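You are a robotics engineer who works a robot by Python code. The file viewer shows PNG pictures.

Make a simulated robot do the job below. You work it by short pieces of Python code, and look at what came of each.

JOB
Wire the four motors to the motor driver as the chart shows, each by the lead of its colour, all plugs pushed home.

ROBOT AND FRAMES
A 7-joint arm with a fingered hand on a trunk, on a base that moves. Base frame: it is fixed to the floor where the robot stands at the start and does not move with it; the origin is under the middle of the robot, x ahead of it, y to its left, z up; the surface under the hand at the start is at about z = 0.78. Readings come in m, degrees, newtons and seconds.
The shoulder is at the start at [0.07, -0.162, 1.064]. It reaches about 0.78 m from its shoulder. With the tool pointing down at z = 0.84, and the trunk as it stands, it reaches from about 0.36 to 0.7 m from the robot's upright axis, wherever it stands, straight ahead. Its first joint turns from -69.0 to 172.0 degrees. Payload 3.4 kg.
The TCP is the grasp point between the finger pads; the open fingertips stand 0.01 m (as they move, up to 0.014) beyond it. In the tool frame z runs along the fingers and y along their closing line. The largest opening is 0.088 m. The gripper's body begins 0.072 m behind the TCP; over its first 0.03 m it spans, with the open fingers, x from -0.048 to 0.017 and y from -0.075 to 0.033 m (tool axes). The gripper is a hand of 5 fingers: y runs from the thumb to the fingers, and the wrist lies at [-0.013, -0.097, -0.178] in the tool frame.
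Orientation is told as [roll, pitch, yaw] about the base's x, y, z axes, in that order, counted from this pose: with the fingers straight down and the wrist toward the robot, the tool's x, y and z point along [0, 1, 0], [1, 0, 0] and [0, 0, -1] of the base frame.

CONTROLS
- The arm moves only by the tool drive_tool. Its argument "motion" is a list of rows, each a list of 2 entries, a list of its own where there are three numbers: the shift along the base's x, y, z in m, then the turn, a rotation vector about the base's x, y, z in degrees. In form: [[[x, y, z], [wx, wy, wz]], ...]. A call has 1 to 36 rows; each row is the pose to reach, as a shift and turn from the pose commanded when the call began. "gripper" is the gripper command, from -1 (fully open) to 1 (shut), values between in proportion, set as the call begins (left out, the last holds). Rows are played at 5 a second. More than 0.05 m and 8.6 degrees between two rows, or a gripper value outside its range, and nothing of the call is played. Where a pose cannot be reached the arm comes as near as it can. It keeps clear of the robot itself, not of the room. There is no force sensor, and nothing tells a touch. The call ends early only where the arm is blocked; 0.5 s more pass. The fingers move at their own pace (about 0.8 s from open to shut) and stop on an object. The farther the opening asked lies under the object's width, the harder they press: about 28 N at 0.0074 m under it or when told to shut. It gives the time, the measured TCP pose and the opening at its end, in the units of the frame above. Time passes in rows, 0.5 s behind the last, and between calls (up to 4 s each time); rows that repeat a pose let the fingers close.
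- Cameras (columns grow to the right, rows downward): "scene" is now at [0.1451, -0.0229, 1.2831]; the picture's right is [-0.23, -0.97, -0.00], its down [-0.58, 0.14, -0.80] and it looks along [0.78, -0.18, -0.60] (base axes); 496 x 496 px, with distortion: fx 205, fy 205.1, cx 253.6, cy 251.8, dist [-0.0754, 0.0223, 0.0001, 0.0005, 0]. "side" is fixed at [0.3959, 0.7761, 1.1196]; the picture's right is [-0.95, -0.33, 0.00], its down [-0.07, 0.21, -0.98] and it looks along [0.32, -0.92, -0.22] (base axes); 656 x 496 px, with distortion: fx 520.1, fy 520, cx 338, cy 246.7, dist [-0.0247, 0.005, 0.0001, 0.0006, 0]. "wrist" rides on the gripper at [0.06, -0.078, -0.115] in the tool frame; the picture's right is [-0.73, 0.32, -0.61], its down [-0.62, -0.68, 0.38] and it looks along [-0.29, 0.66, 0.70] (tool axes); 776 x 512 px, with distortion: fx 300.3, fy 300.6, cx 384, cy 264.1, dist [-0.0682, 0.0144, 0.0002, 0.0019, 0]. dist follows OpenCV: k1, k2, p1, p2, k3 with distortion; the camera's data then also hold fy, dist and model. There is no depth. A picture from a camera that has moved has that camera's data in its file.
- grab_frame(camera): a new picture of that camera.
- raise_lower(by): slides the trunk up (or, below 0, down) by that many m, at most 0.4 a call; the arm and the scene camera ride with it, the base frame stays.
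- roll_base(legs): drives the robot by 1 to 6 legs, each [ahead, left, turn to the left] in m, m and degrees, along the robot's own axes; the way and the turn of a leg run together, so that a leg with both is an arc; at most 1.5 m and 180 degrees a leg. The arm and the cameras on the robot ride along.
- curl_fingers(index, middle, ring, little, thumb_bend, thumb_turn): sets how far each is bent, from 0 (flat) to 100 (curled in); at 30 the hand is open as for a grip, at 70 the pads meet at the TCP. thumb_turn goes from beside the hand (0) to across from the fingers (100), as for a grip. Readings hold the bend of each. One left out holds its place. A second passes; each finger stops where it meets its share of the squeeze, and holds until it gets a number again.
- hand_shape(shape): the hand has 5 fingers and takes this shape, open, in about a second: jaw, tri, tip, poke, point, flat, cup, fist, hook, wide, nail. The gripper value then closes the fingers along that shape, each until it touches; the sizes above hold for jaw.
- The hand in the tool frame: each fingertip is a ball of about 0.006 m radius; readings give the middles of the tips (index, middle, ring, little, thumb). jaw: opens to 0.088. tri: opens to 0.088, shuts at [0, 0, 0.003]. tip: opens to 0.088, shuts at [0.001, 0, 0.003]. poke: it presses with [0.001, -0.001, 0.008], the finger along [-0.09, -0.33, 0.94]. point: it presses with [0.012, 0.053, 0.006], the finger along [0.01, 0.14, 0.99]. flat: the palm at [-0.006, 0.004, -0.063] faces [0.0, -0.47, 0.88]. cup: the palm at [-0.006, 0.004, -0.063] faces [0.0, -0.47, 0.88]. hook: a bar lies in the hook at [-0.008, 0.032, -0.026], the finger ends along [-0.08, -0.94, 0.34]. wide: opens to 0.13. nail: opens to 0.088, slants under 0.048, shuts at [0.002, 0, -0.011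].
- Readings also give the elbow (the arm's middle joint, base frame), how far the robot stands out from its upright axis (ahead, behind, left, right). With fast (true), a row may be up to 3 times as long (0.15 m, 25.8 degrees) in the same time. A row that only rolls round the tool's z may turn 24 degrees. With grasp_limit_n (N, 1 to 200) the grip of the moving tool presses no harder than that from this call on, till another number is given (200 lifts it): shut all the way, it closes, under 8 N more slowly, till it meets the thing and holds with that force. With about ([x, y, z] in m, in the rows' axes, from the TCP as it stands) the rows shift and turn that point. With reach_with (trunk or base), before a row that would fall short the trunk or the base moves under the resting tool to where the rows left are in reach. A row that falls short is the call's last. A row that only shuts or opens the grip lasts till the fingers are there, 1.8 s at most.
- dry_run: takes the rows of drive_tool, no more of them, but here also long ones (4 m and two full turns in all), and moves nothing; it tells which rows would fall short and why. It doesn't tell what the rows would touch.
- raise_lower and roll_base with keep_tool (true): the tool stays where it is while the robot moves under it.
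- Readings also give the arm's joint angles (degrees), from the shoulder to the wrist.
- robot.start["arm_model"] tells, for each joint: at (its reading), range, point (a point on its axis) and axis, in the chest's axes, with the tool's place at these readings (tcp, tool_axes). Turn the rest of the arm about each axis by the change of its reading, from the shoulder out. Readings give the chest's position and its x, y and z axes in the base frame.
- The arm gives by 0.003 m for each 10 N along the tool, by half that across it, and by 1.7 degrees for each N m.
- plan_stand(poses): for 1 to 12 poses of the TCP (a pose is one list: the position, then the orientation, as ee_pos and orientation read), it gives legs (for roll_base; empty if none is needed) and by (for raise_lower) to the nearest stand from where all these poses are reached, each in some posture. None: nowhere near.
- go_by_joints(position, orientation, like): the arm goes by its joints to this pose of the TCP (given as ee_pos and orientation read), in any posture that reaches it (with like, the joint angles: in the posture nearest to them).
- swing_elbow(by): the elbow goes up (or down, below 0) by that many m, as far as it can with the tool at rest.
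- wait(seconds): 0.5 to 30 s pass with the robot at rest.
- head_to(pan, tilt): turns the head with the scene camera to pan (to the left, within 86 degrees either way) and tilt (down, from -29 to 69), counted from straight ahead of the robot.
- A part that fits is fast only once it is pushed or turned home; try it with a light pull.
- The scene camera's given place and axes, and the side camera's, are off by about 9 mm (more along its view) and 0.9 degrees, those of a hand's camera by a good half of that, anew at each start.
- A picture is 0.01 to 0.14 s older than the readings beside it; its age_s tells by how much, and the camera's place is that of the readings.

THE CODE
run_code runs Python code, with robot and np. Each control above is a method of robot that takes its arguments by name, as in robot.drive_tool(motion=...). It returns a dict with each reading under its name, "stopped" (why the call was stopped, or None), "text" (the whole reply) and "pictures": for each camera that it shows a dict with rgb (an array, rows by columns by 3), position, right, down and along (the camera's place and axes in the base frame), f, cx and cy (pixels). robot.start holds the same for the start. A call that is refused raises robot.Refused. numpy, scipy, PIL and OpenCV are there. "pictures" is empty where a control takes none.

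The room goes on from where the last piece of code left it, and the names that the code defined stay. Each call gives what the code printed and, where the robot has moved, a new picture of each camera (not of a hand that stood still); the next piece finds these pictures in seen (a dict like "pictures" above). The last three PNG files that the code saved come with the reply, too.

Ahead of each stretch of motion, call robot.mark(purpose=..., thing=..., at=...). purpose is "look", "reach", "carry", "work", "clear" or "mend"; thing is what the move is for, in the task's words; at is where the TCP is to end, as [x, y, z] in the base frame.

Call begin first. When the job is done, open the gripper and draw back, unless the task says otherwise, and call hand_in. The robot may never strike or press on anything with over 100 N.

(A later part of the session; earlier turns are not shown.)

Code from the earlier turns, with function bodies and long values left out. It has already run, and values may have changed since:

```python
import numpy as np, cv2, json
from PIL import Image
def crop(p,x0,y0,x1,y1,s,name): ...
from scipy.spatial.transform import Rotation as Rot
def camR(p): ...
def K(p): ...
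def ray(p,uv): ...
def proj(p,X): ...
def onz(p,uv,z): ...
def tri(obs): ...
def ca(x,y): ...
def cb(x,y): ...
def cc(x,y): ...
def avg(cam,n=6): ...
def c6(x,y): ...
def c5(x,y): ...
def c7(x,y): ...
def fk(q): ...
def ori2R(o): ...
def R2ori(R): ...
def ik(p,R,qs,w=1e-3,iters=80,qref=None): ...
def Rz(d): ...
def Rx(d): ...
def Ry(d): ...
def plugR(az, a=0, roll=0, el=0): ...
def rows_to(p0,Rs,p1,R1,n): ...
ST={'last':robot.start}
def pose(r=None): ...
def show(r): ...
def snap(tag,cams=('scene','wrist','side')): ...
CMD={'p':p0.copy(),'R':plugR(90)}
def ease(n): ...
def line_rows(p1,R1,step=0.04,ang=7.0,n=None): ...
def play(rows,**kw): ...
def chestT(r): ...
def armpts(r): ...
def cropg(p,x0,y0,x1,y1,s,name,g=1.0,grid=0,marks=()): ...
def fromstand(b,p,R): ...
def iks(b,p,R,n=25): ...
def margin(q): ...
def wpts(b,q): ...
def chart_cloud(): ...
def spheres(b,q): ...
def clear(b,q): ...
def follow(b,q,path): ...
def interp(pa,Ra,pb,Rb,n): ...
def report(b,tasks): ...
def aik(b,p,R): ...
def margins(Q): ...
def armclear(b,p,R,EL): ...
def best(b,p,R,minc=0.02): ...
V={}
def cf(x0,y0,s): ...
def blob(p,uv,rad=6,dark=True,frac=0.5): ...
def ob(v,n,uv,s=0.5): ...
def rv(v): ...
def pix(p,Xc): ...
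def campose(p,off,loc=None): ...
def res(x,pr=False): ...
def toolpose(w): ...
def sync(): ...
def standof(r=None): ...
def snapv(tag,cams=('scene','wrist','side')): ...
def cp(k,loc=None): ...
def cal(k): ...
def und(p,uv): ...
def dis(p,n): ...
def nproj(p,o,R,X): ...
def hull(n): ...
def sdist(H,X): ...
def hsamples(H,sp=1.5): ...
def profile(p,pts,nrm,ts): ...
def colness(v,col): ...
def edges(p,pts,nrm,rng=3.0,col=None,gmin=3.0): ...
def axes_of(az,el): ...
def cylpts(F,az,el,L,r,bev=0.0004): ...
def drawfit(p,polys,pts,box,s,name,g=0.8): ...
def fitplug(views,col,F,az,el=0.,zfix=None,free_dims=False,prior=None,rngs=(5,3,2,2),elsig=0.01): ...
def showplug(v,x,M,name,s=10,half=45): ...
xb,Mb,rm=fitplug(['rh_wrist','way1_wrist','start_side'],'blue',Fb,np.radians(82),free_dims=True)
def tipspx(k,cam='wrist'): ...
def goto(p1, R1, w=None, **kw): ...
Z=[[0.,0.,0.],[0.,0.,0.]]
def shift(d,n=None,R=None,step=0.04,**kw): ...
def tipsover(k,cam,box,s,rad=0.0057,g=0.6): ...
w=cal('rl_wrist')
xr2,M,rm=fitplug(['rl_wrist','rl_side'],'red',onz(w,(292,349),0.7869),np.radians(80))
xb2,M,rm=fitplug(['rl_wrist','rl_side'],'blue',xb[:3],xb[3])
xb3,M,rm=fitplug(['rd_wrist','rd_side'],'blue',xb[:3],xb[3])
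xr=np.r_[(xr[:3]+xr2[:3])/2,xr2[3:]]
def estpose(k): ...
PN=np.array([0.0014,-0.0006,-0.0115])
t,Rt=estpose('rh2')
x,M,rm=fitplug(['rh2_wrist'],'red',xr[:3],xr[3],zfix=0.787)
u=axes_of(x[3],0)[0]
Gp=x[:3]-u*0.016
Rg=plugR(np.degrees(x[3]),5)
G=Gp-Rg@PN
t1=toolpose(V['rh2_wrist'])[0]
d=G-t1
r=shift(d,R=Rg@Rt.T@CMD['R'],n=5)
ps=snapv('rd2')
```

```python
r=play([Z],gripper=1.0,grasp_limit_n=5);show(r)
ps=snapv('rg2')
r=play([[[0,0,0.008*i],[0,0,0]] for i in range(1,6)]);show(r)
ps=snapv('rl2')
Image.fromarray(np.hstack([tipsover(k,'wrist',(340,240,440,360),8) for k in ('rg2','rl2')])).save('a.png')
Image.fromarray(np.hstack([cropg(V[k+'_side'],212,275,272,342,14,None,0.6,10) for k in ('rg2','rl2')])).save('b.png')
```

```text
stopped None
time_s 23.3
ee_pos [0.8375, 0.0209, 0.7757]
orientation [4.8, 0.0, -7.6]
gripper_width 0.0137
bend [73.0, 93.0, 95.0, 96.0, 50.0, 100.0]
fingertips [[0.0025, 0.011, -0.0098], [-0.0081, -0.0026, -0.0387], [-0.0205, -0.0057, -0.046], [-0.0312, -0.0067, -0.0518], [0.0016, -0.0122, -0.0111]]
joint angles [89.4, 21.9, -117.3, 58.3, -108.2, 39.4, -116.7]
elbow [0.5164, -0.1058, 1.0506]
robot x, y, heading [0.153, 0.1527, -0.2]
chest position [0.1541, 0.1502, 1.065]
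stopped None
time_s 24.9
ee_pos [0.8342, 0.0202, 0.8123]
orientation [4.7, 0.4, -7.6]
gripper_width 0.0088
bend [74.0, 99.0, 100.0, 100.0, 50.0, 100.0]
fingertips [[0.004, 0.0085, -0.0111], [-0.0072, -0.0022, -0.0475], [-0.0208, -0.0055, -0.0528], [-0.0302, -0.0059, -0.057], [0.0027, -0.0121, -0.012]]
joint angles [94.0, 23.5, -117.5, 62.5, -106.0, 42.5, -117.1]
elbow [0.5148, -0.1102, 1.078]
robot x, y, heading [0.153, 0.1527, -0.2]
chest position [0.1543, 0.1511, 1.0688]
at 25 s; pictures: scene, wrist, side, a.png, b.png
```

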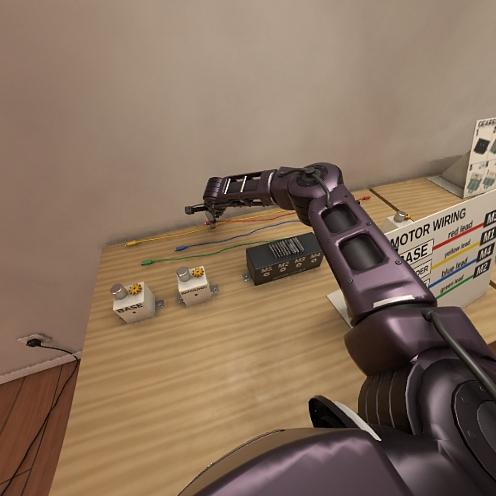

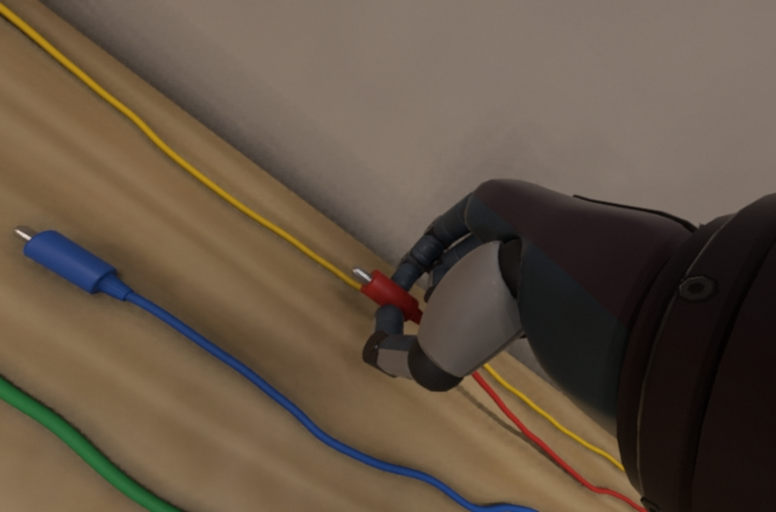

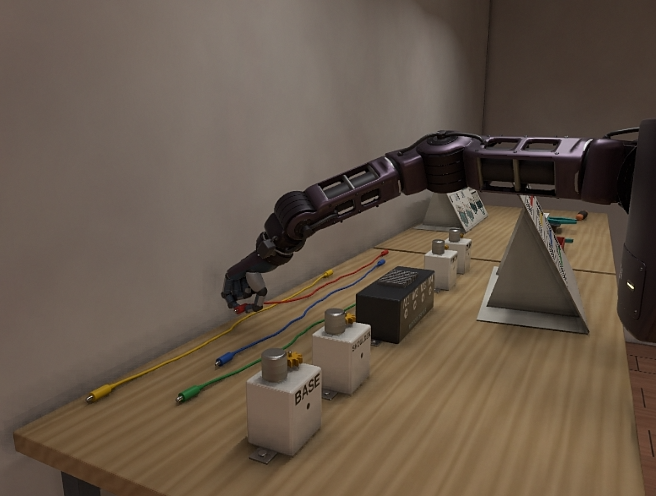

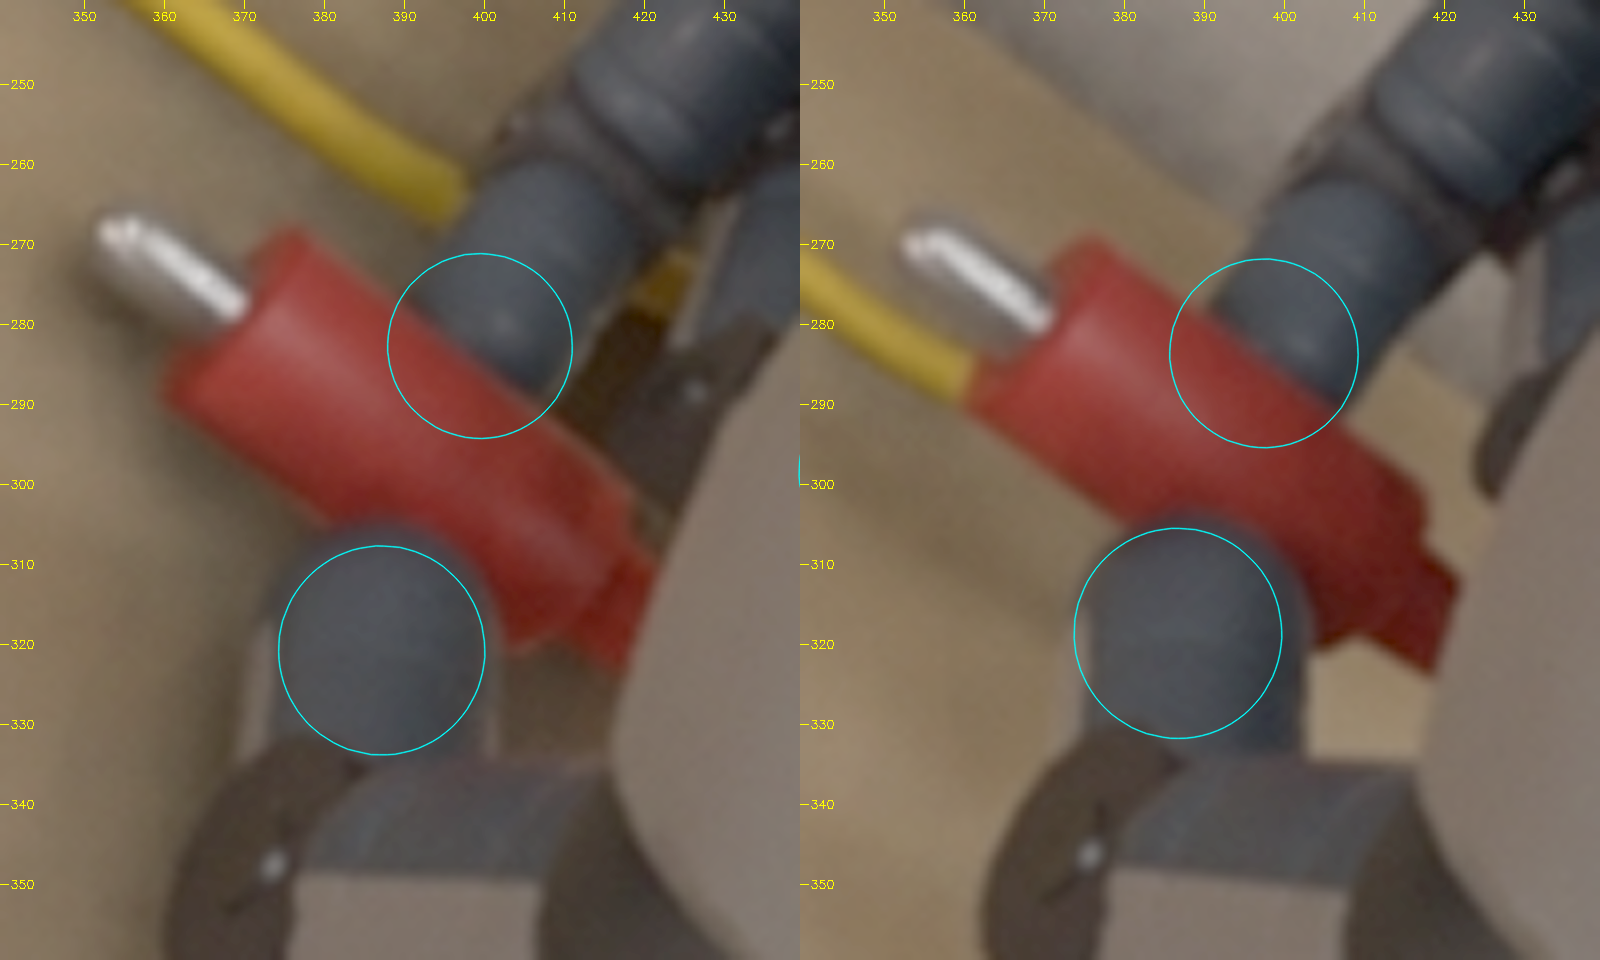

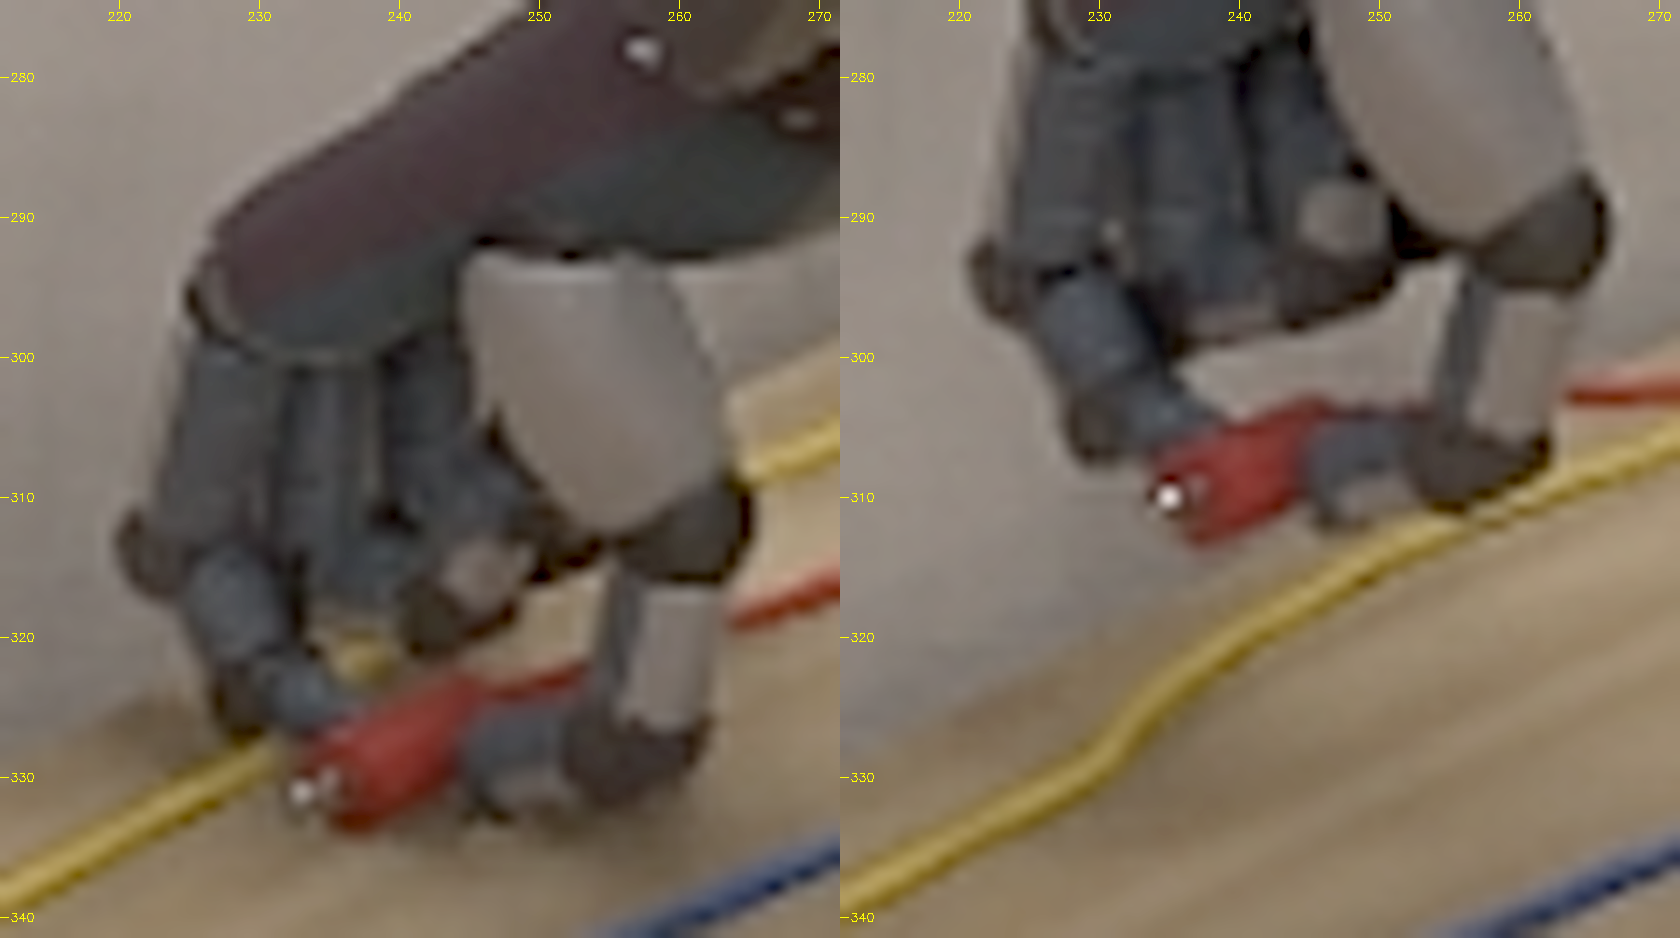

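```python
from scipy.interpolate import PchipInterpolator
print(CMD['p'],R2ori(CMD['R']),estpose('rl2')[0],R2ori(estpose('rl2')[1]))
def path(keys,step=0.04,ang=7.0,acc=3):
    # keys: list of (p,R) after the commanded pose; smooth, evenly paced, eased at both ends
    ps=[CMD['p']]+[np.array(k[0],float) for k in keys];Rs=[CMD['R']]+[k[1] for k in keys]
    d=[max(np.linalg.norm(ps[i+1]-ps[i])/step,np.degrees(Rot.from_matrix(Rs[i+1]@Rs[i].T).magnitude())/ang,1e-3) for i in range(len(keys))]
    s=np.r_[0,np.cumsum(d)];ss=np.linspace(0,s[-1],600)
    Pp=PchipInterpolator(s,np.array(ps))(ss)
    qs=Rot.from_matrix(Rs).as_quat()
    for i in range(1,len(qs)):
        if qs[i]@qs[i-1]<0: qs[i]*=-1
    Rr=Rot.from_quat(PchipInterpolator(s,qs)(ss))
    c=np.r_[0,np.cumsum(np.maximum(np.linalg.norm(np.diff(Pp,axis=0),axis=1)/step,np.degrees((Rr[1:]*Rr[:-1].inv()).magnitude())/ang))]
    n=1
    while True:
        v=np.array([min(1,(i+1)/acc,(n-i)/acc) for i in range(n)])
        if v.sum()>=c[-1]: break
        n+=1
    idx=np.clip(np.searchsorted(c,np.cumsum(v)/v.sum()*c[-1]),0,599);idx[-1]=599
    return [(Pp[i],Rr[i].as_matrix()) for i in idx]
def torows(poses):
    return [[[float(x) for x in p-CMD['p']],[float(x) for x in Rot.from_matrix(R@CMD['R'].T).as_rotvec(degrees=True)]] for p,R in poses]
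def check(poses,b=None,q=None,every=3):
    b=b or standof();q=np.array(ST['last']['joint angles']) if q is None else q
    for i,(p,R) in enumerate(poses):
        Q,EL=aik(b,p,R)
        if not len(Q): print(i,'NO IK',p);continue
        j=np.argmin(np.linalg.norm(Q-q,axis=1)-0.05*np.minimum(margins(Q),25));jump=np.abs(Q[j]-q).max();q=Q[j]
        if i%every==0 or i==len(poses)-1 or jump>25: print(i,p.round(3),q.round(0),'jump',round(jump),'el',EL[j].round(2),clear(b,q),'n',len(Q))
    return q
def run(poses,dry=True,**kw):
    if dry:
        t=robot.dry_run(motion=torows(poses[:36]))['text']
        if not t.startswith('every row'): print(t);return None
    for i in range(0,len(poses),36):
        r=play(torows(poses[i:i+36]),**(kw if i==0 else {}))
        if r['stopped']: break
    return r
pa=path([([0.83,0.02,0.95],plugR(72,5,0,28)),([0.815,0.015,1.22],plugR(55,5,0,68))])
q=check(pa);print(robot.dry_run(motion=torows(pa))['text'])
```

```text
[0.8352 0.0199 0.8118] [ 4.4299  0.146  -7.7033] [0.8332 0.0202 0.8122] [ 4.6702  0.3055 -7.6238]
0 [0.835 0.02  0.82 ] [  95.   24. -118.   63. -104.   41. -117.] jump 2 el [ 0.52 -0.11  1.08] (0.039, 'upper') n 89
3 [0.832 0.02  0.895] [  98.   34. -109.   72. -102.   41. -111.] jump 3 el [ 0.49 -0.16  1.1 ] (0.015, 'upper') n 66
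6 [0.828 0.02  0.998] [ 101.   42.  -97.   80. -103.   42.  -98.] jump 5 el [ 0.47 -0.2   1.11] (0.006, 'upper') n 72
9 [0.822 0.018 1.109] [ 105.   46.  -89.   85. -107.   42.  -82.] jump 6 el [ 0.45 -0.21  1.13] (0.018, 'upper') n 84
12 [0.816 0.015 1.208] [ 114.   46.  -90.   85. -112.   41.  -65.] jump 4 el [ 0.44 -0.21  1.16] (0.042, 'upper') n 88
13 [0.815 0.015 1.22 ] [ 115.   46.  -90.   85. -113.   41.  -63.] jump 2 el [ 0.44 -0.21  1.17] (0.045, 'upper') n 90
every row is in reach
fingertips at the last pose, as now bent (base frame): [[0.817, 0.002, 1.227], [0.786, -0.023, 1.228], [0.777, -0.028, 1.216], [0.774, -0.033, 1.209], [0.799, 0.013, 1.226]]
at 25 s; pictures: scene, wrist, side
```

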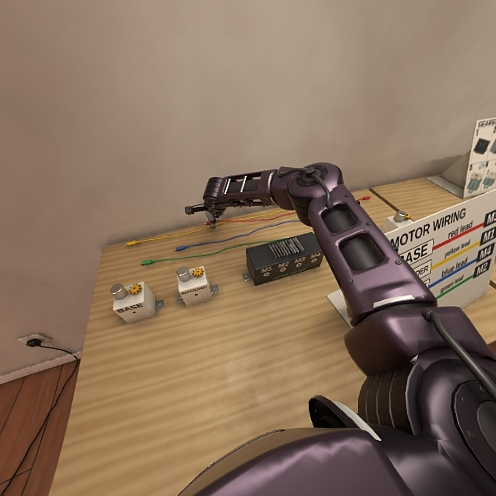

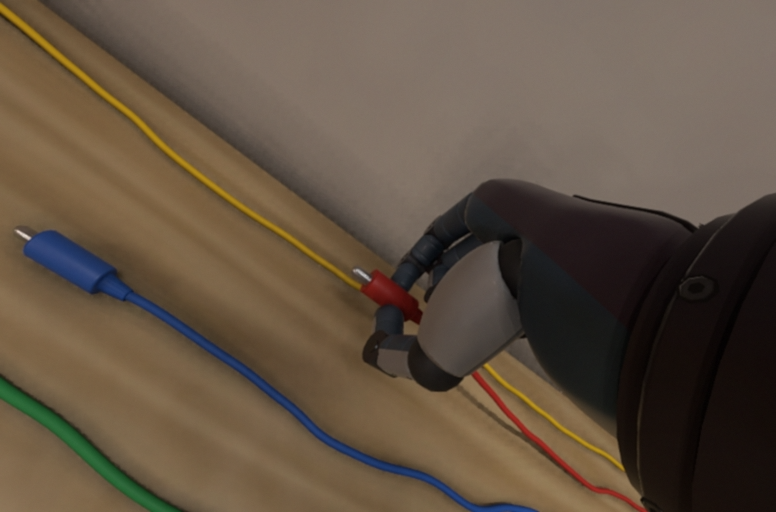

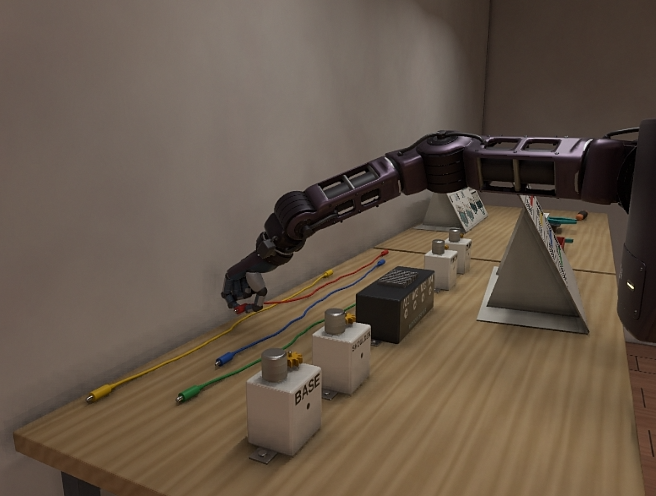

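```python
def trunk(by,keep=False):
    z0=ST['last']['chest position'][2]
    r=robot.raise_lower(by=by,keep_tool=keep) if keep else robot.raise_lower(by=by);ST['last']=r
    if r['stopped']: print('STOPPED',r['text'])
    if not keep: CMD['p']=CMD['p']+[0,0,by]
    return r
r=trunk(0.38);show(r)
ps=snapv('rl3')
Image.fromarray(np.hstack([tipsover(k,'wrist',(340,240,440,360),8) for k in ('rl2','rl3')])).save('a.png')
cropg(ps['side'],190,40,420,340,4,'b.png',0.6,20)
```

```text
stopped None
time_s 29.9
ee_pos [0.8341, 0.0195, 1.1927]
orientation [4.7, 0.4, -7.6]
gripper_width 0.0088
bend [74.0, 99.0, 100.0, 100.0, 50.0, 100.0]
fingertips [[0.004, 0.0085, -0.0111], [-0.0072, -0.0022, -0.0475], [-0.0209, -0.0044, -0.0531], [-0.0316, -0.0046, -0.0579], [0.0027, -0.0121, -0.012]]
joint angles [93.8, 23.6, -116.9, 62.4, -106.2, 42.8, -117.4]
elbow [0.5166, -0.1087, 1.4557]
robot x, y, heading [0.153, 0.1527, -0.2]
chest position [0.1542, 0.15, 1.4479]
at 30 s; pictures: scene, wrist, side, a.png, b.png
```

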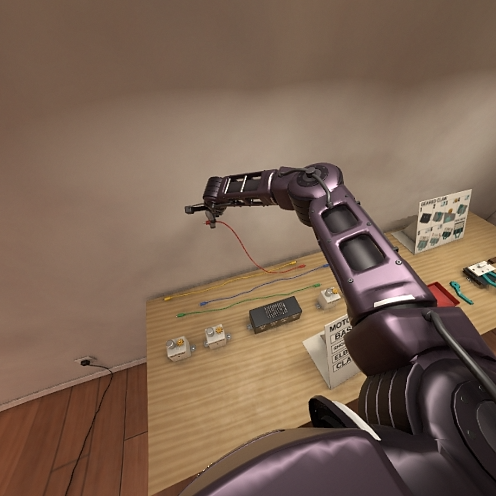

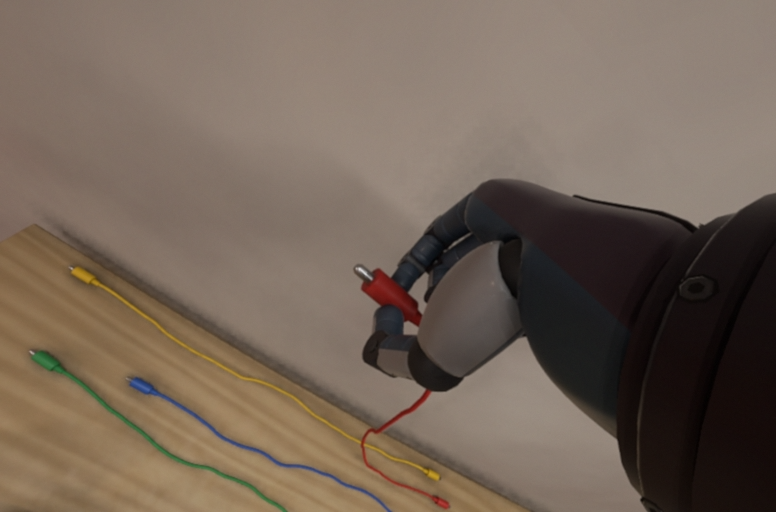

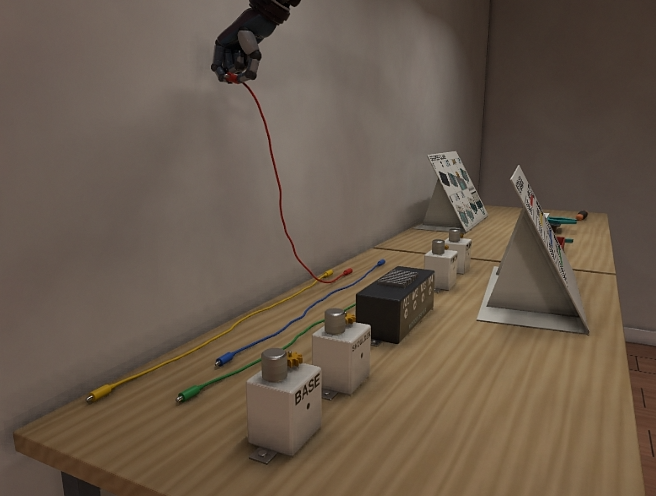

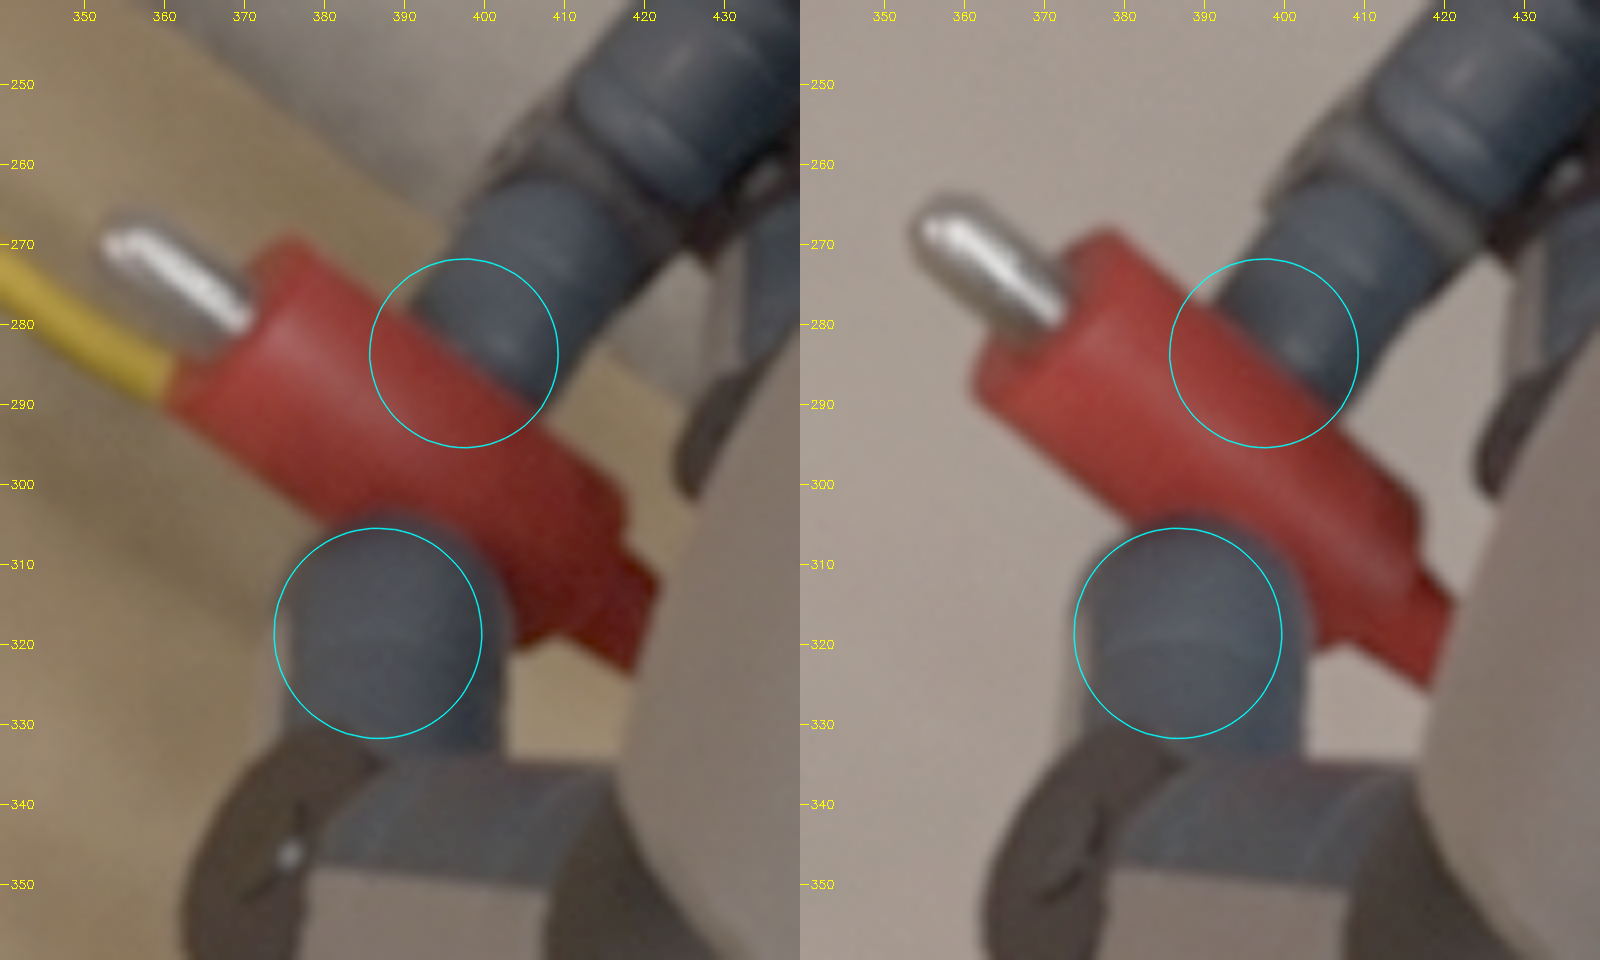

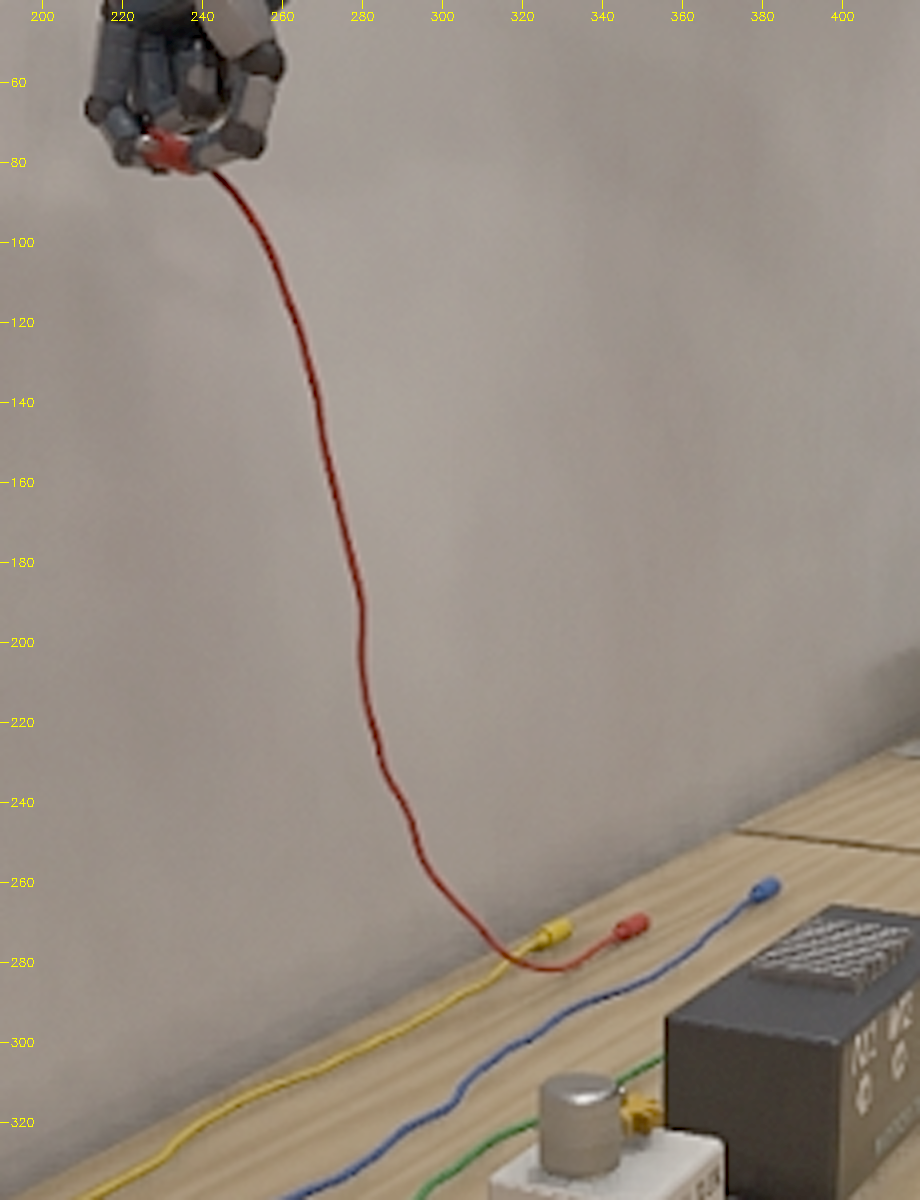

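```python
pa=path([([0.825,0.01,1.36],plugR(72,5,0,45)),([0.81,0.0,1.57],plugR(62,5,0,72)),([0.72,0.05,1.65],plugR(75,5,0,78)),([0.58,0.16,1.65],plugR(100,5,0,78)),([0.50,0.24,1.60],plugR(115,5,0,78))],step=0.035)
q=check(pa);print(len(pa),robot.dry_run(motion=torows(pa[:36]))['text'])
```

```text
0 [0.835 0.02  1.198] [  95.   24. -118.   63. -104.   41. -117.] jump 2 el [ 0.52 -0.12  1.46] (0.362, 'upper') n 90
3 [0.832 0.016 1.25 ] [  95.   35. -109.   70.  -99.   35. -115.] jump 4 el [ 0.49 -0.17  1.46] (0.359, 'upper') n 84
6 [0.827 0.012 1.33 ] [  96.   44.  -99.   78.  -95.   31. -109.] jump 4 el [ 0.46 -0.21  1.47] (0.359, 'upper') n 84
9 [0.821 0.006 1.433] [ 102.   50.  -97.   86. -102.   26.  -88.] jump 9 el [ 0.44 -0.23  1.49] (0.375, 'upper') n 96
12 [0.815 0.001 1.534] [ 112.   51.  -99.   88. -109.   25.  -68.] jump 4 el [ 0.42 -0.24  1.52] (0.395, 'upper') n 100
15 [0.775 0.017 1.622] [120.  52. -96.  88. -88.  27. -80.] jump 6 el [ 0.41 -0.24  1.55] (0.406, 'upper') n 97
18 [0.694 0.068 1.65 ] [124.  56. -94. 101. -81.  25. -80.] jump 5 el [ 0.39 -0.25  1.56] (0.409, 'upper') n 82
21 [0.613 0.131 1.65 ] [123.  56. -88. 111. -70.  25. -86.] jump 3 el [ 0.39 -0.25  1.56] (0.408, 'upper') n 76
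24 [0.54  0.198 1.635] [121.  51. -85. 119. -68.  21. -84.] jump 4 el [ 0.41 -0.23  1.56] (0.409, 'upper') n 82
27 [0.5  0.24 1.6 ] [121.  46. -90. 126. -76.  11. -77.] jump 5 el [ 0.42 -0.21  1.57] (0.412, 'upper') n 82
28 every row is in reach
fingertips at the last pose, as now bent (base frame): [[0.512, 0.234, 1.605], [0.518, 0.195, 1.599], [0.518, 0.188, 1.586], [0.52, 0.182, 1.577], [0.493, 0.224, 1.604]]
at 30 s; pictures: scene, wrist, side
```

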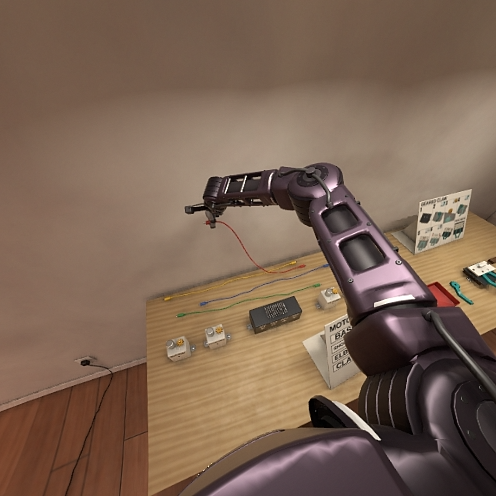

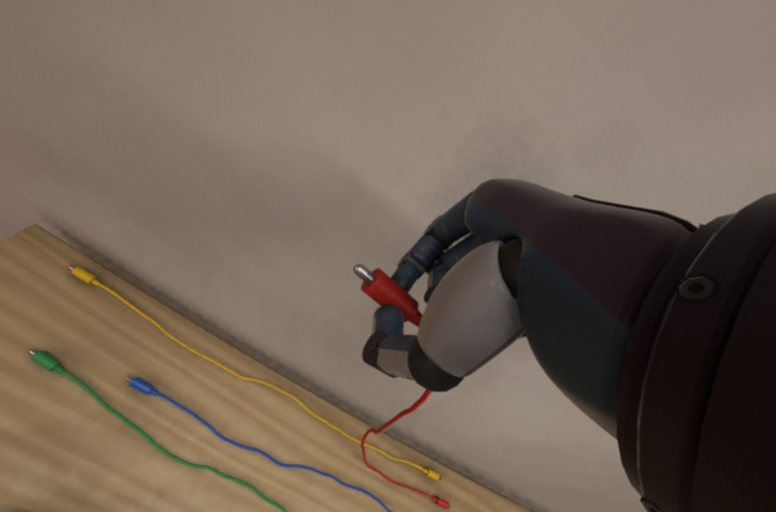

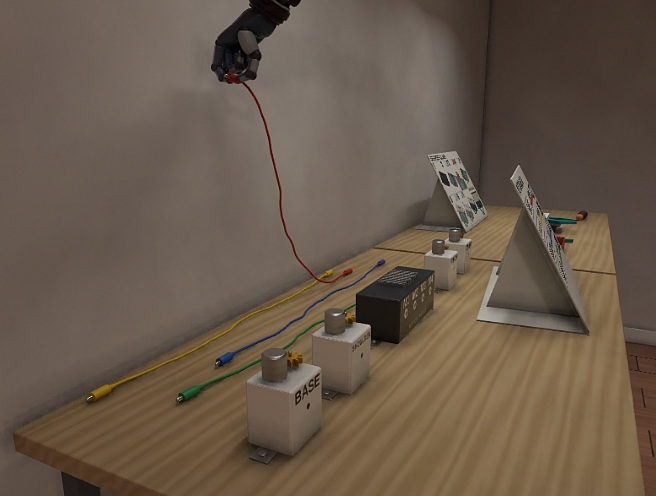

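```python
r=run(pa,dry=False);show(r)
ps=snapv('rtop')
Image.fromarray(np.hstack([tipsover(k,'wrist',(340,240,440,360),8) for k in ('rl3','rtop')])).save('a.png')
```

```text
stopped None
time_s 37.1
ee_pos [0.4997, 0.2416, 1.5991]
orientation [83.7, -0.1, 25.2]
gripper_width 0.0079
bend [74.0, 99.0, 100.0, 100.0, 50.0, 100.0]
fingertips [[0.004, 0.0085, -0.0111], [-0.0072, -0.0022, -0.0475], [-0.0209, -0.0035, -0.0538], [-0.0316, -0.0046, -0.0579], [0.0021, -0.0131, -0.0118]]
joint angles [114.5, 45.5, -82.2, 126.1, -83.6, 15.9, -71.5]
elbow [0.4348, -0.2104, 1.549]
robot x, y, heading [0.153, 0.1527, -0.2]
chest position [0.154, 0.1506, 1.4498]
at 39 s; pictures: scene, wrist, side, a.png
```

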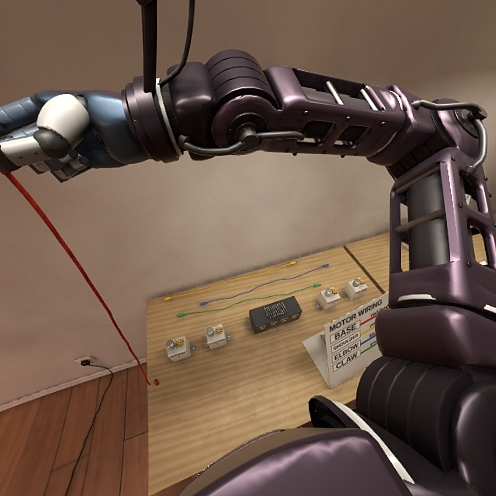

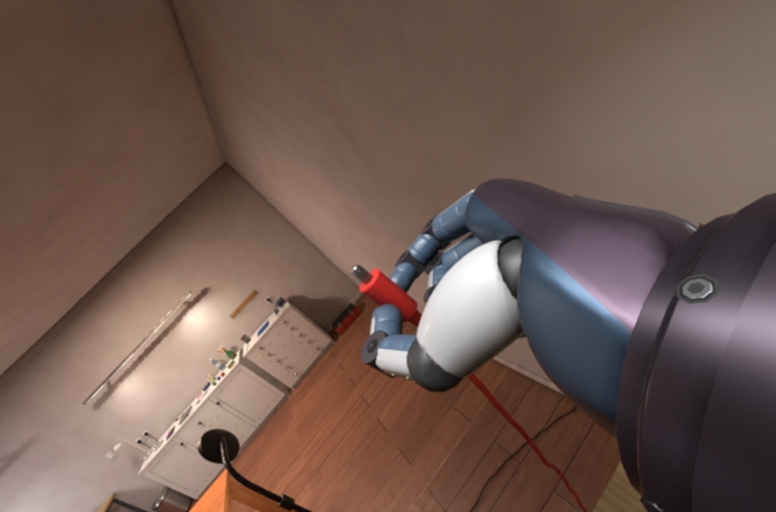

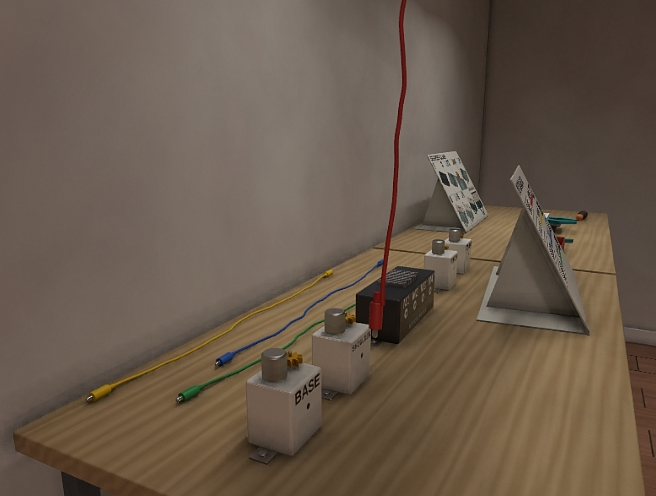

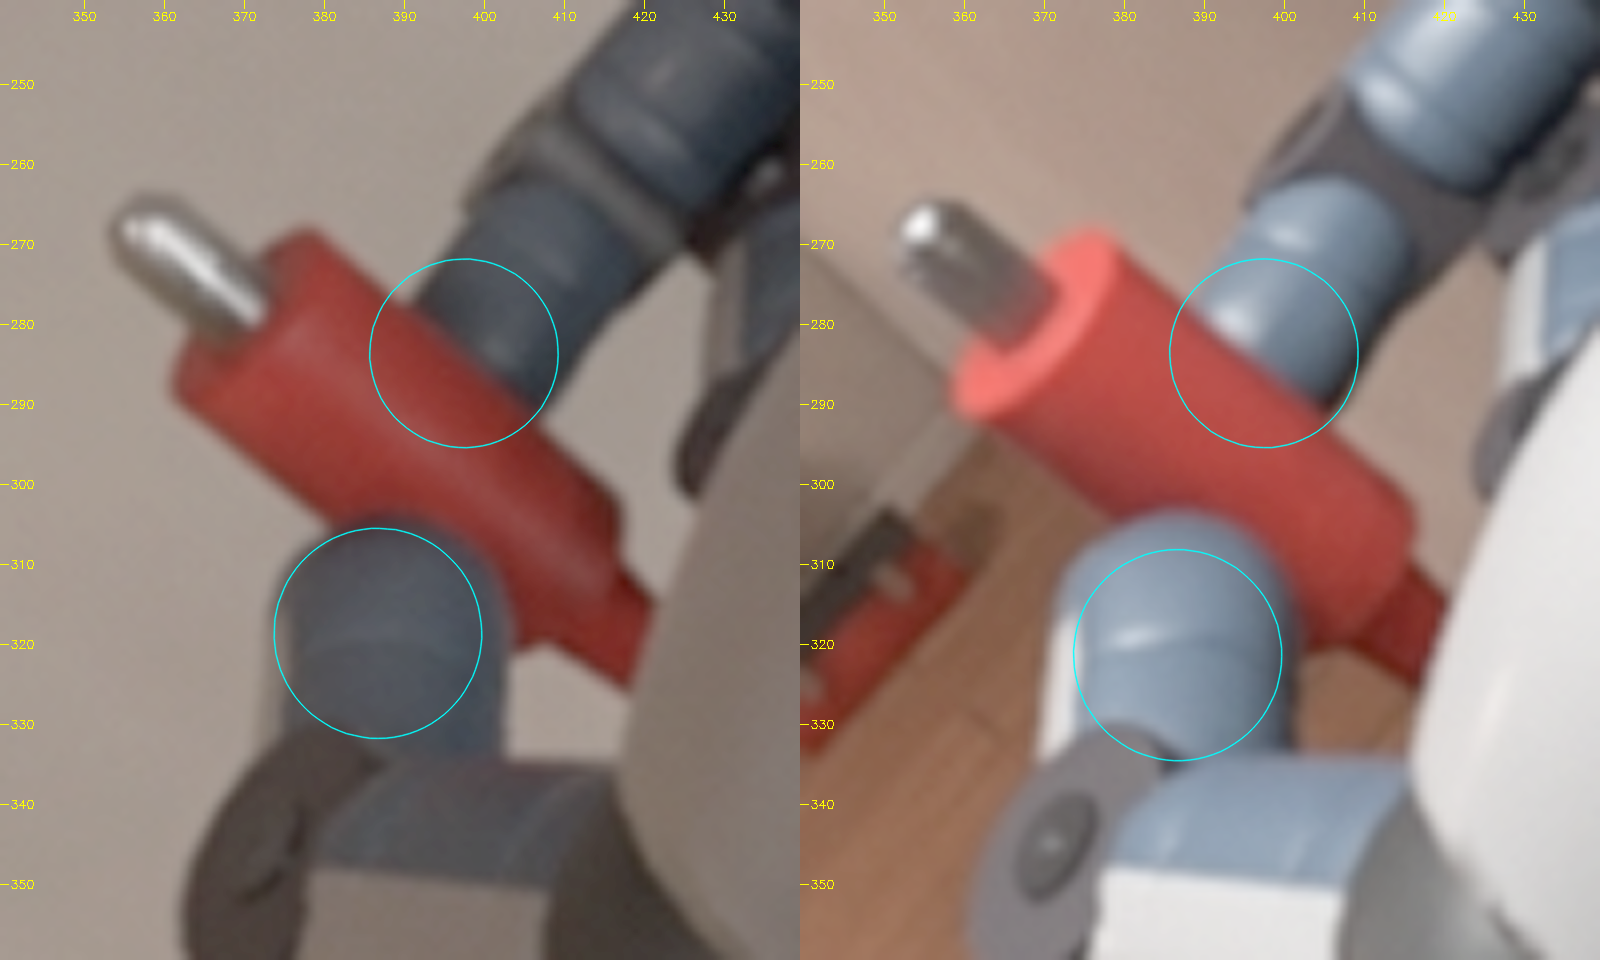

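```python
def lowest(p,col,box):
    c=colness(p['rgb'].astype(float),col)>0.6;m=np.zeros_like(c);m[box[1]:box[3],box[0]:box[2]]=1;c&=m
    yy,xx=np.nonzero(c);k=yy>yy.max()-6;return xx[k].mean(),yy.max()
print(tri([(cal('rtop_side'),(376,316)),(V['rtop_scene'],(156,382))]))
for i in range(5):
    a=robot.grab_frame(camera='side');b=robot.grab_frame(camera='scene')
    pa_,pb_=a['pictures']['side'],b['pictures']['scene']
    print(a.get('time_s'),lowest(pa_,'red',(250,100,520,480)))
cropg(pb_,120,300,260,440,8,'a.png',0.8,10);cropg(pa_,300,200,480,400,6,'b.png',0.7,10)
```

```text
(array([0.5066, 0.3347, 0.9545]), [0.0057, 0.0057])
None (np.float64(307.5), np.int64(407))
None (np.float64(298.6666666666667), np.int64(403))
None (np.float64(307.0), np.int64(407))
None (np.float64(307.5), np.int64(407))
None (np.float64(307.5), np.int64(407))
at 50 s; pictures: a.png, b.png
```

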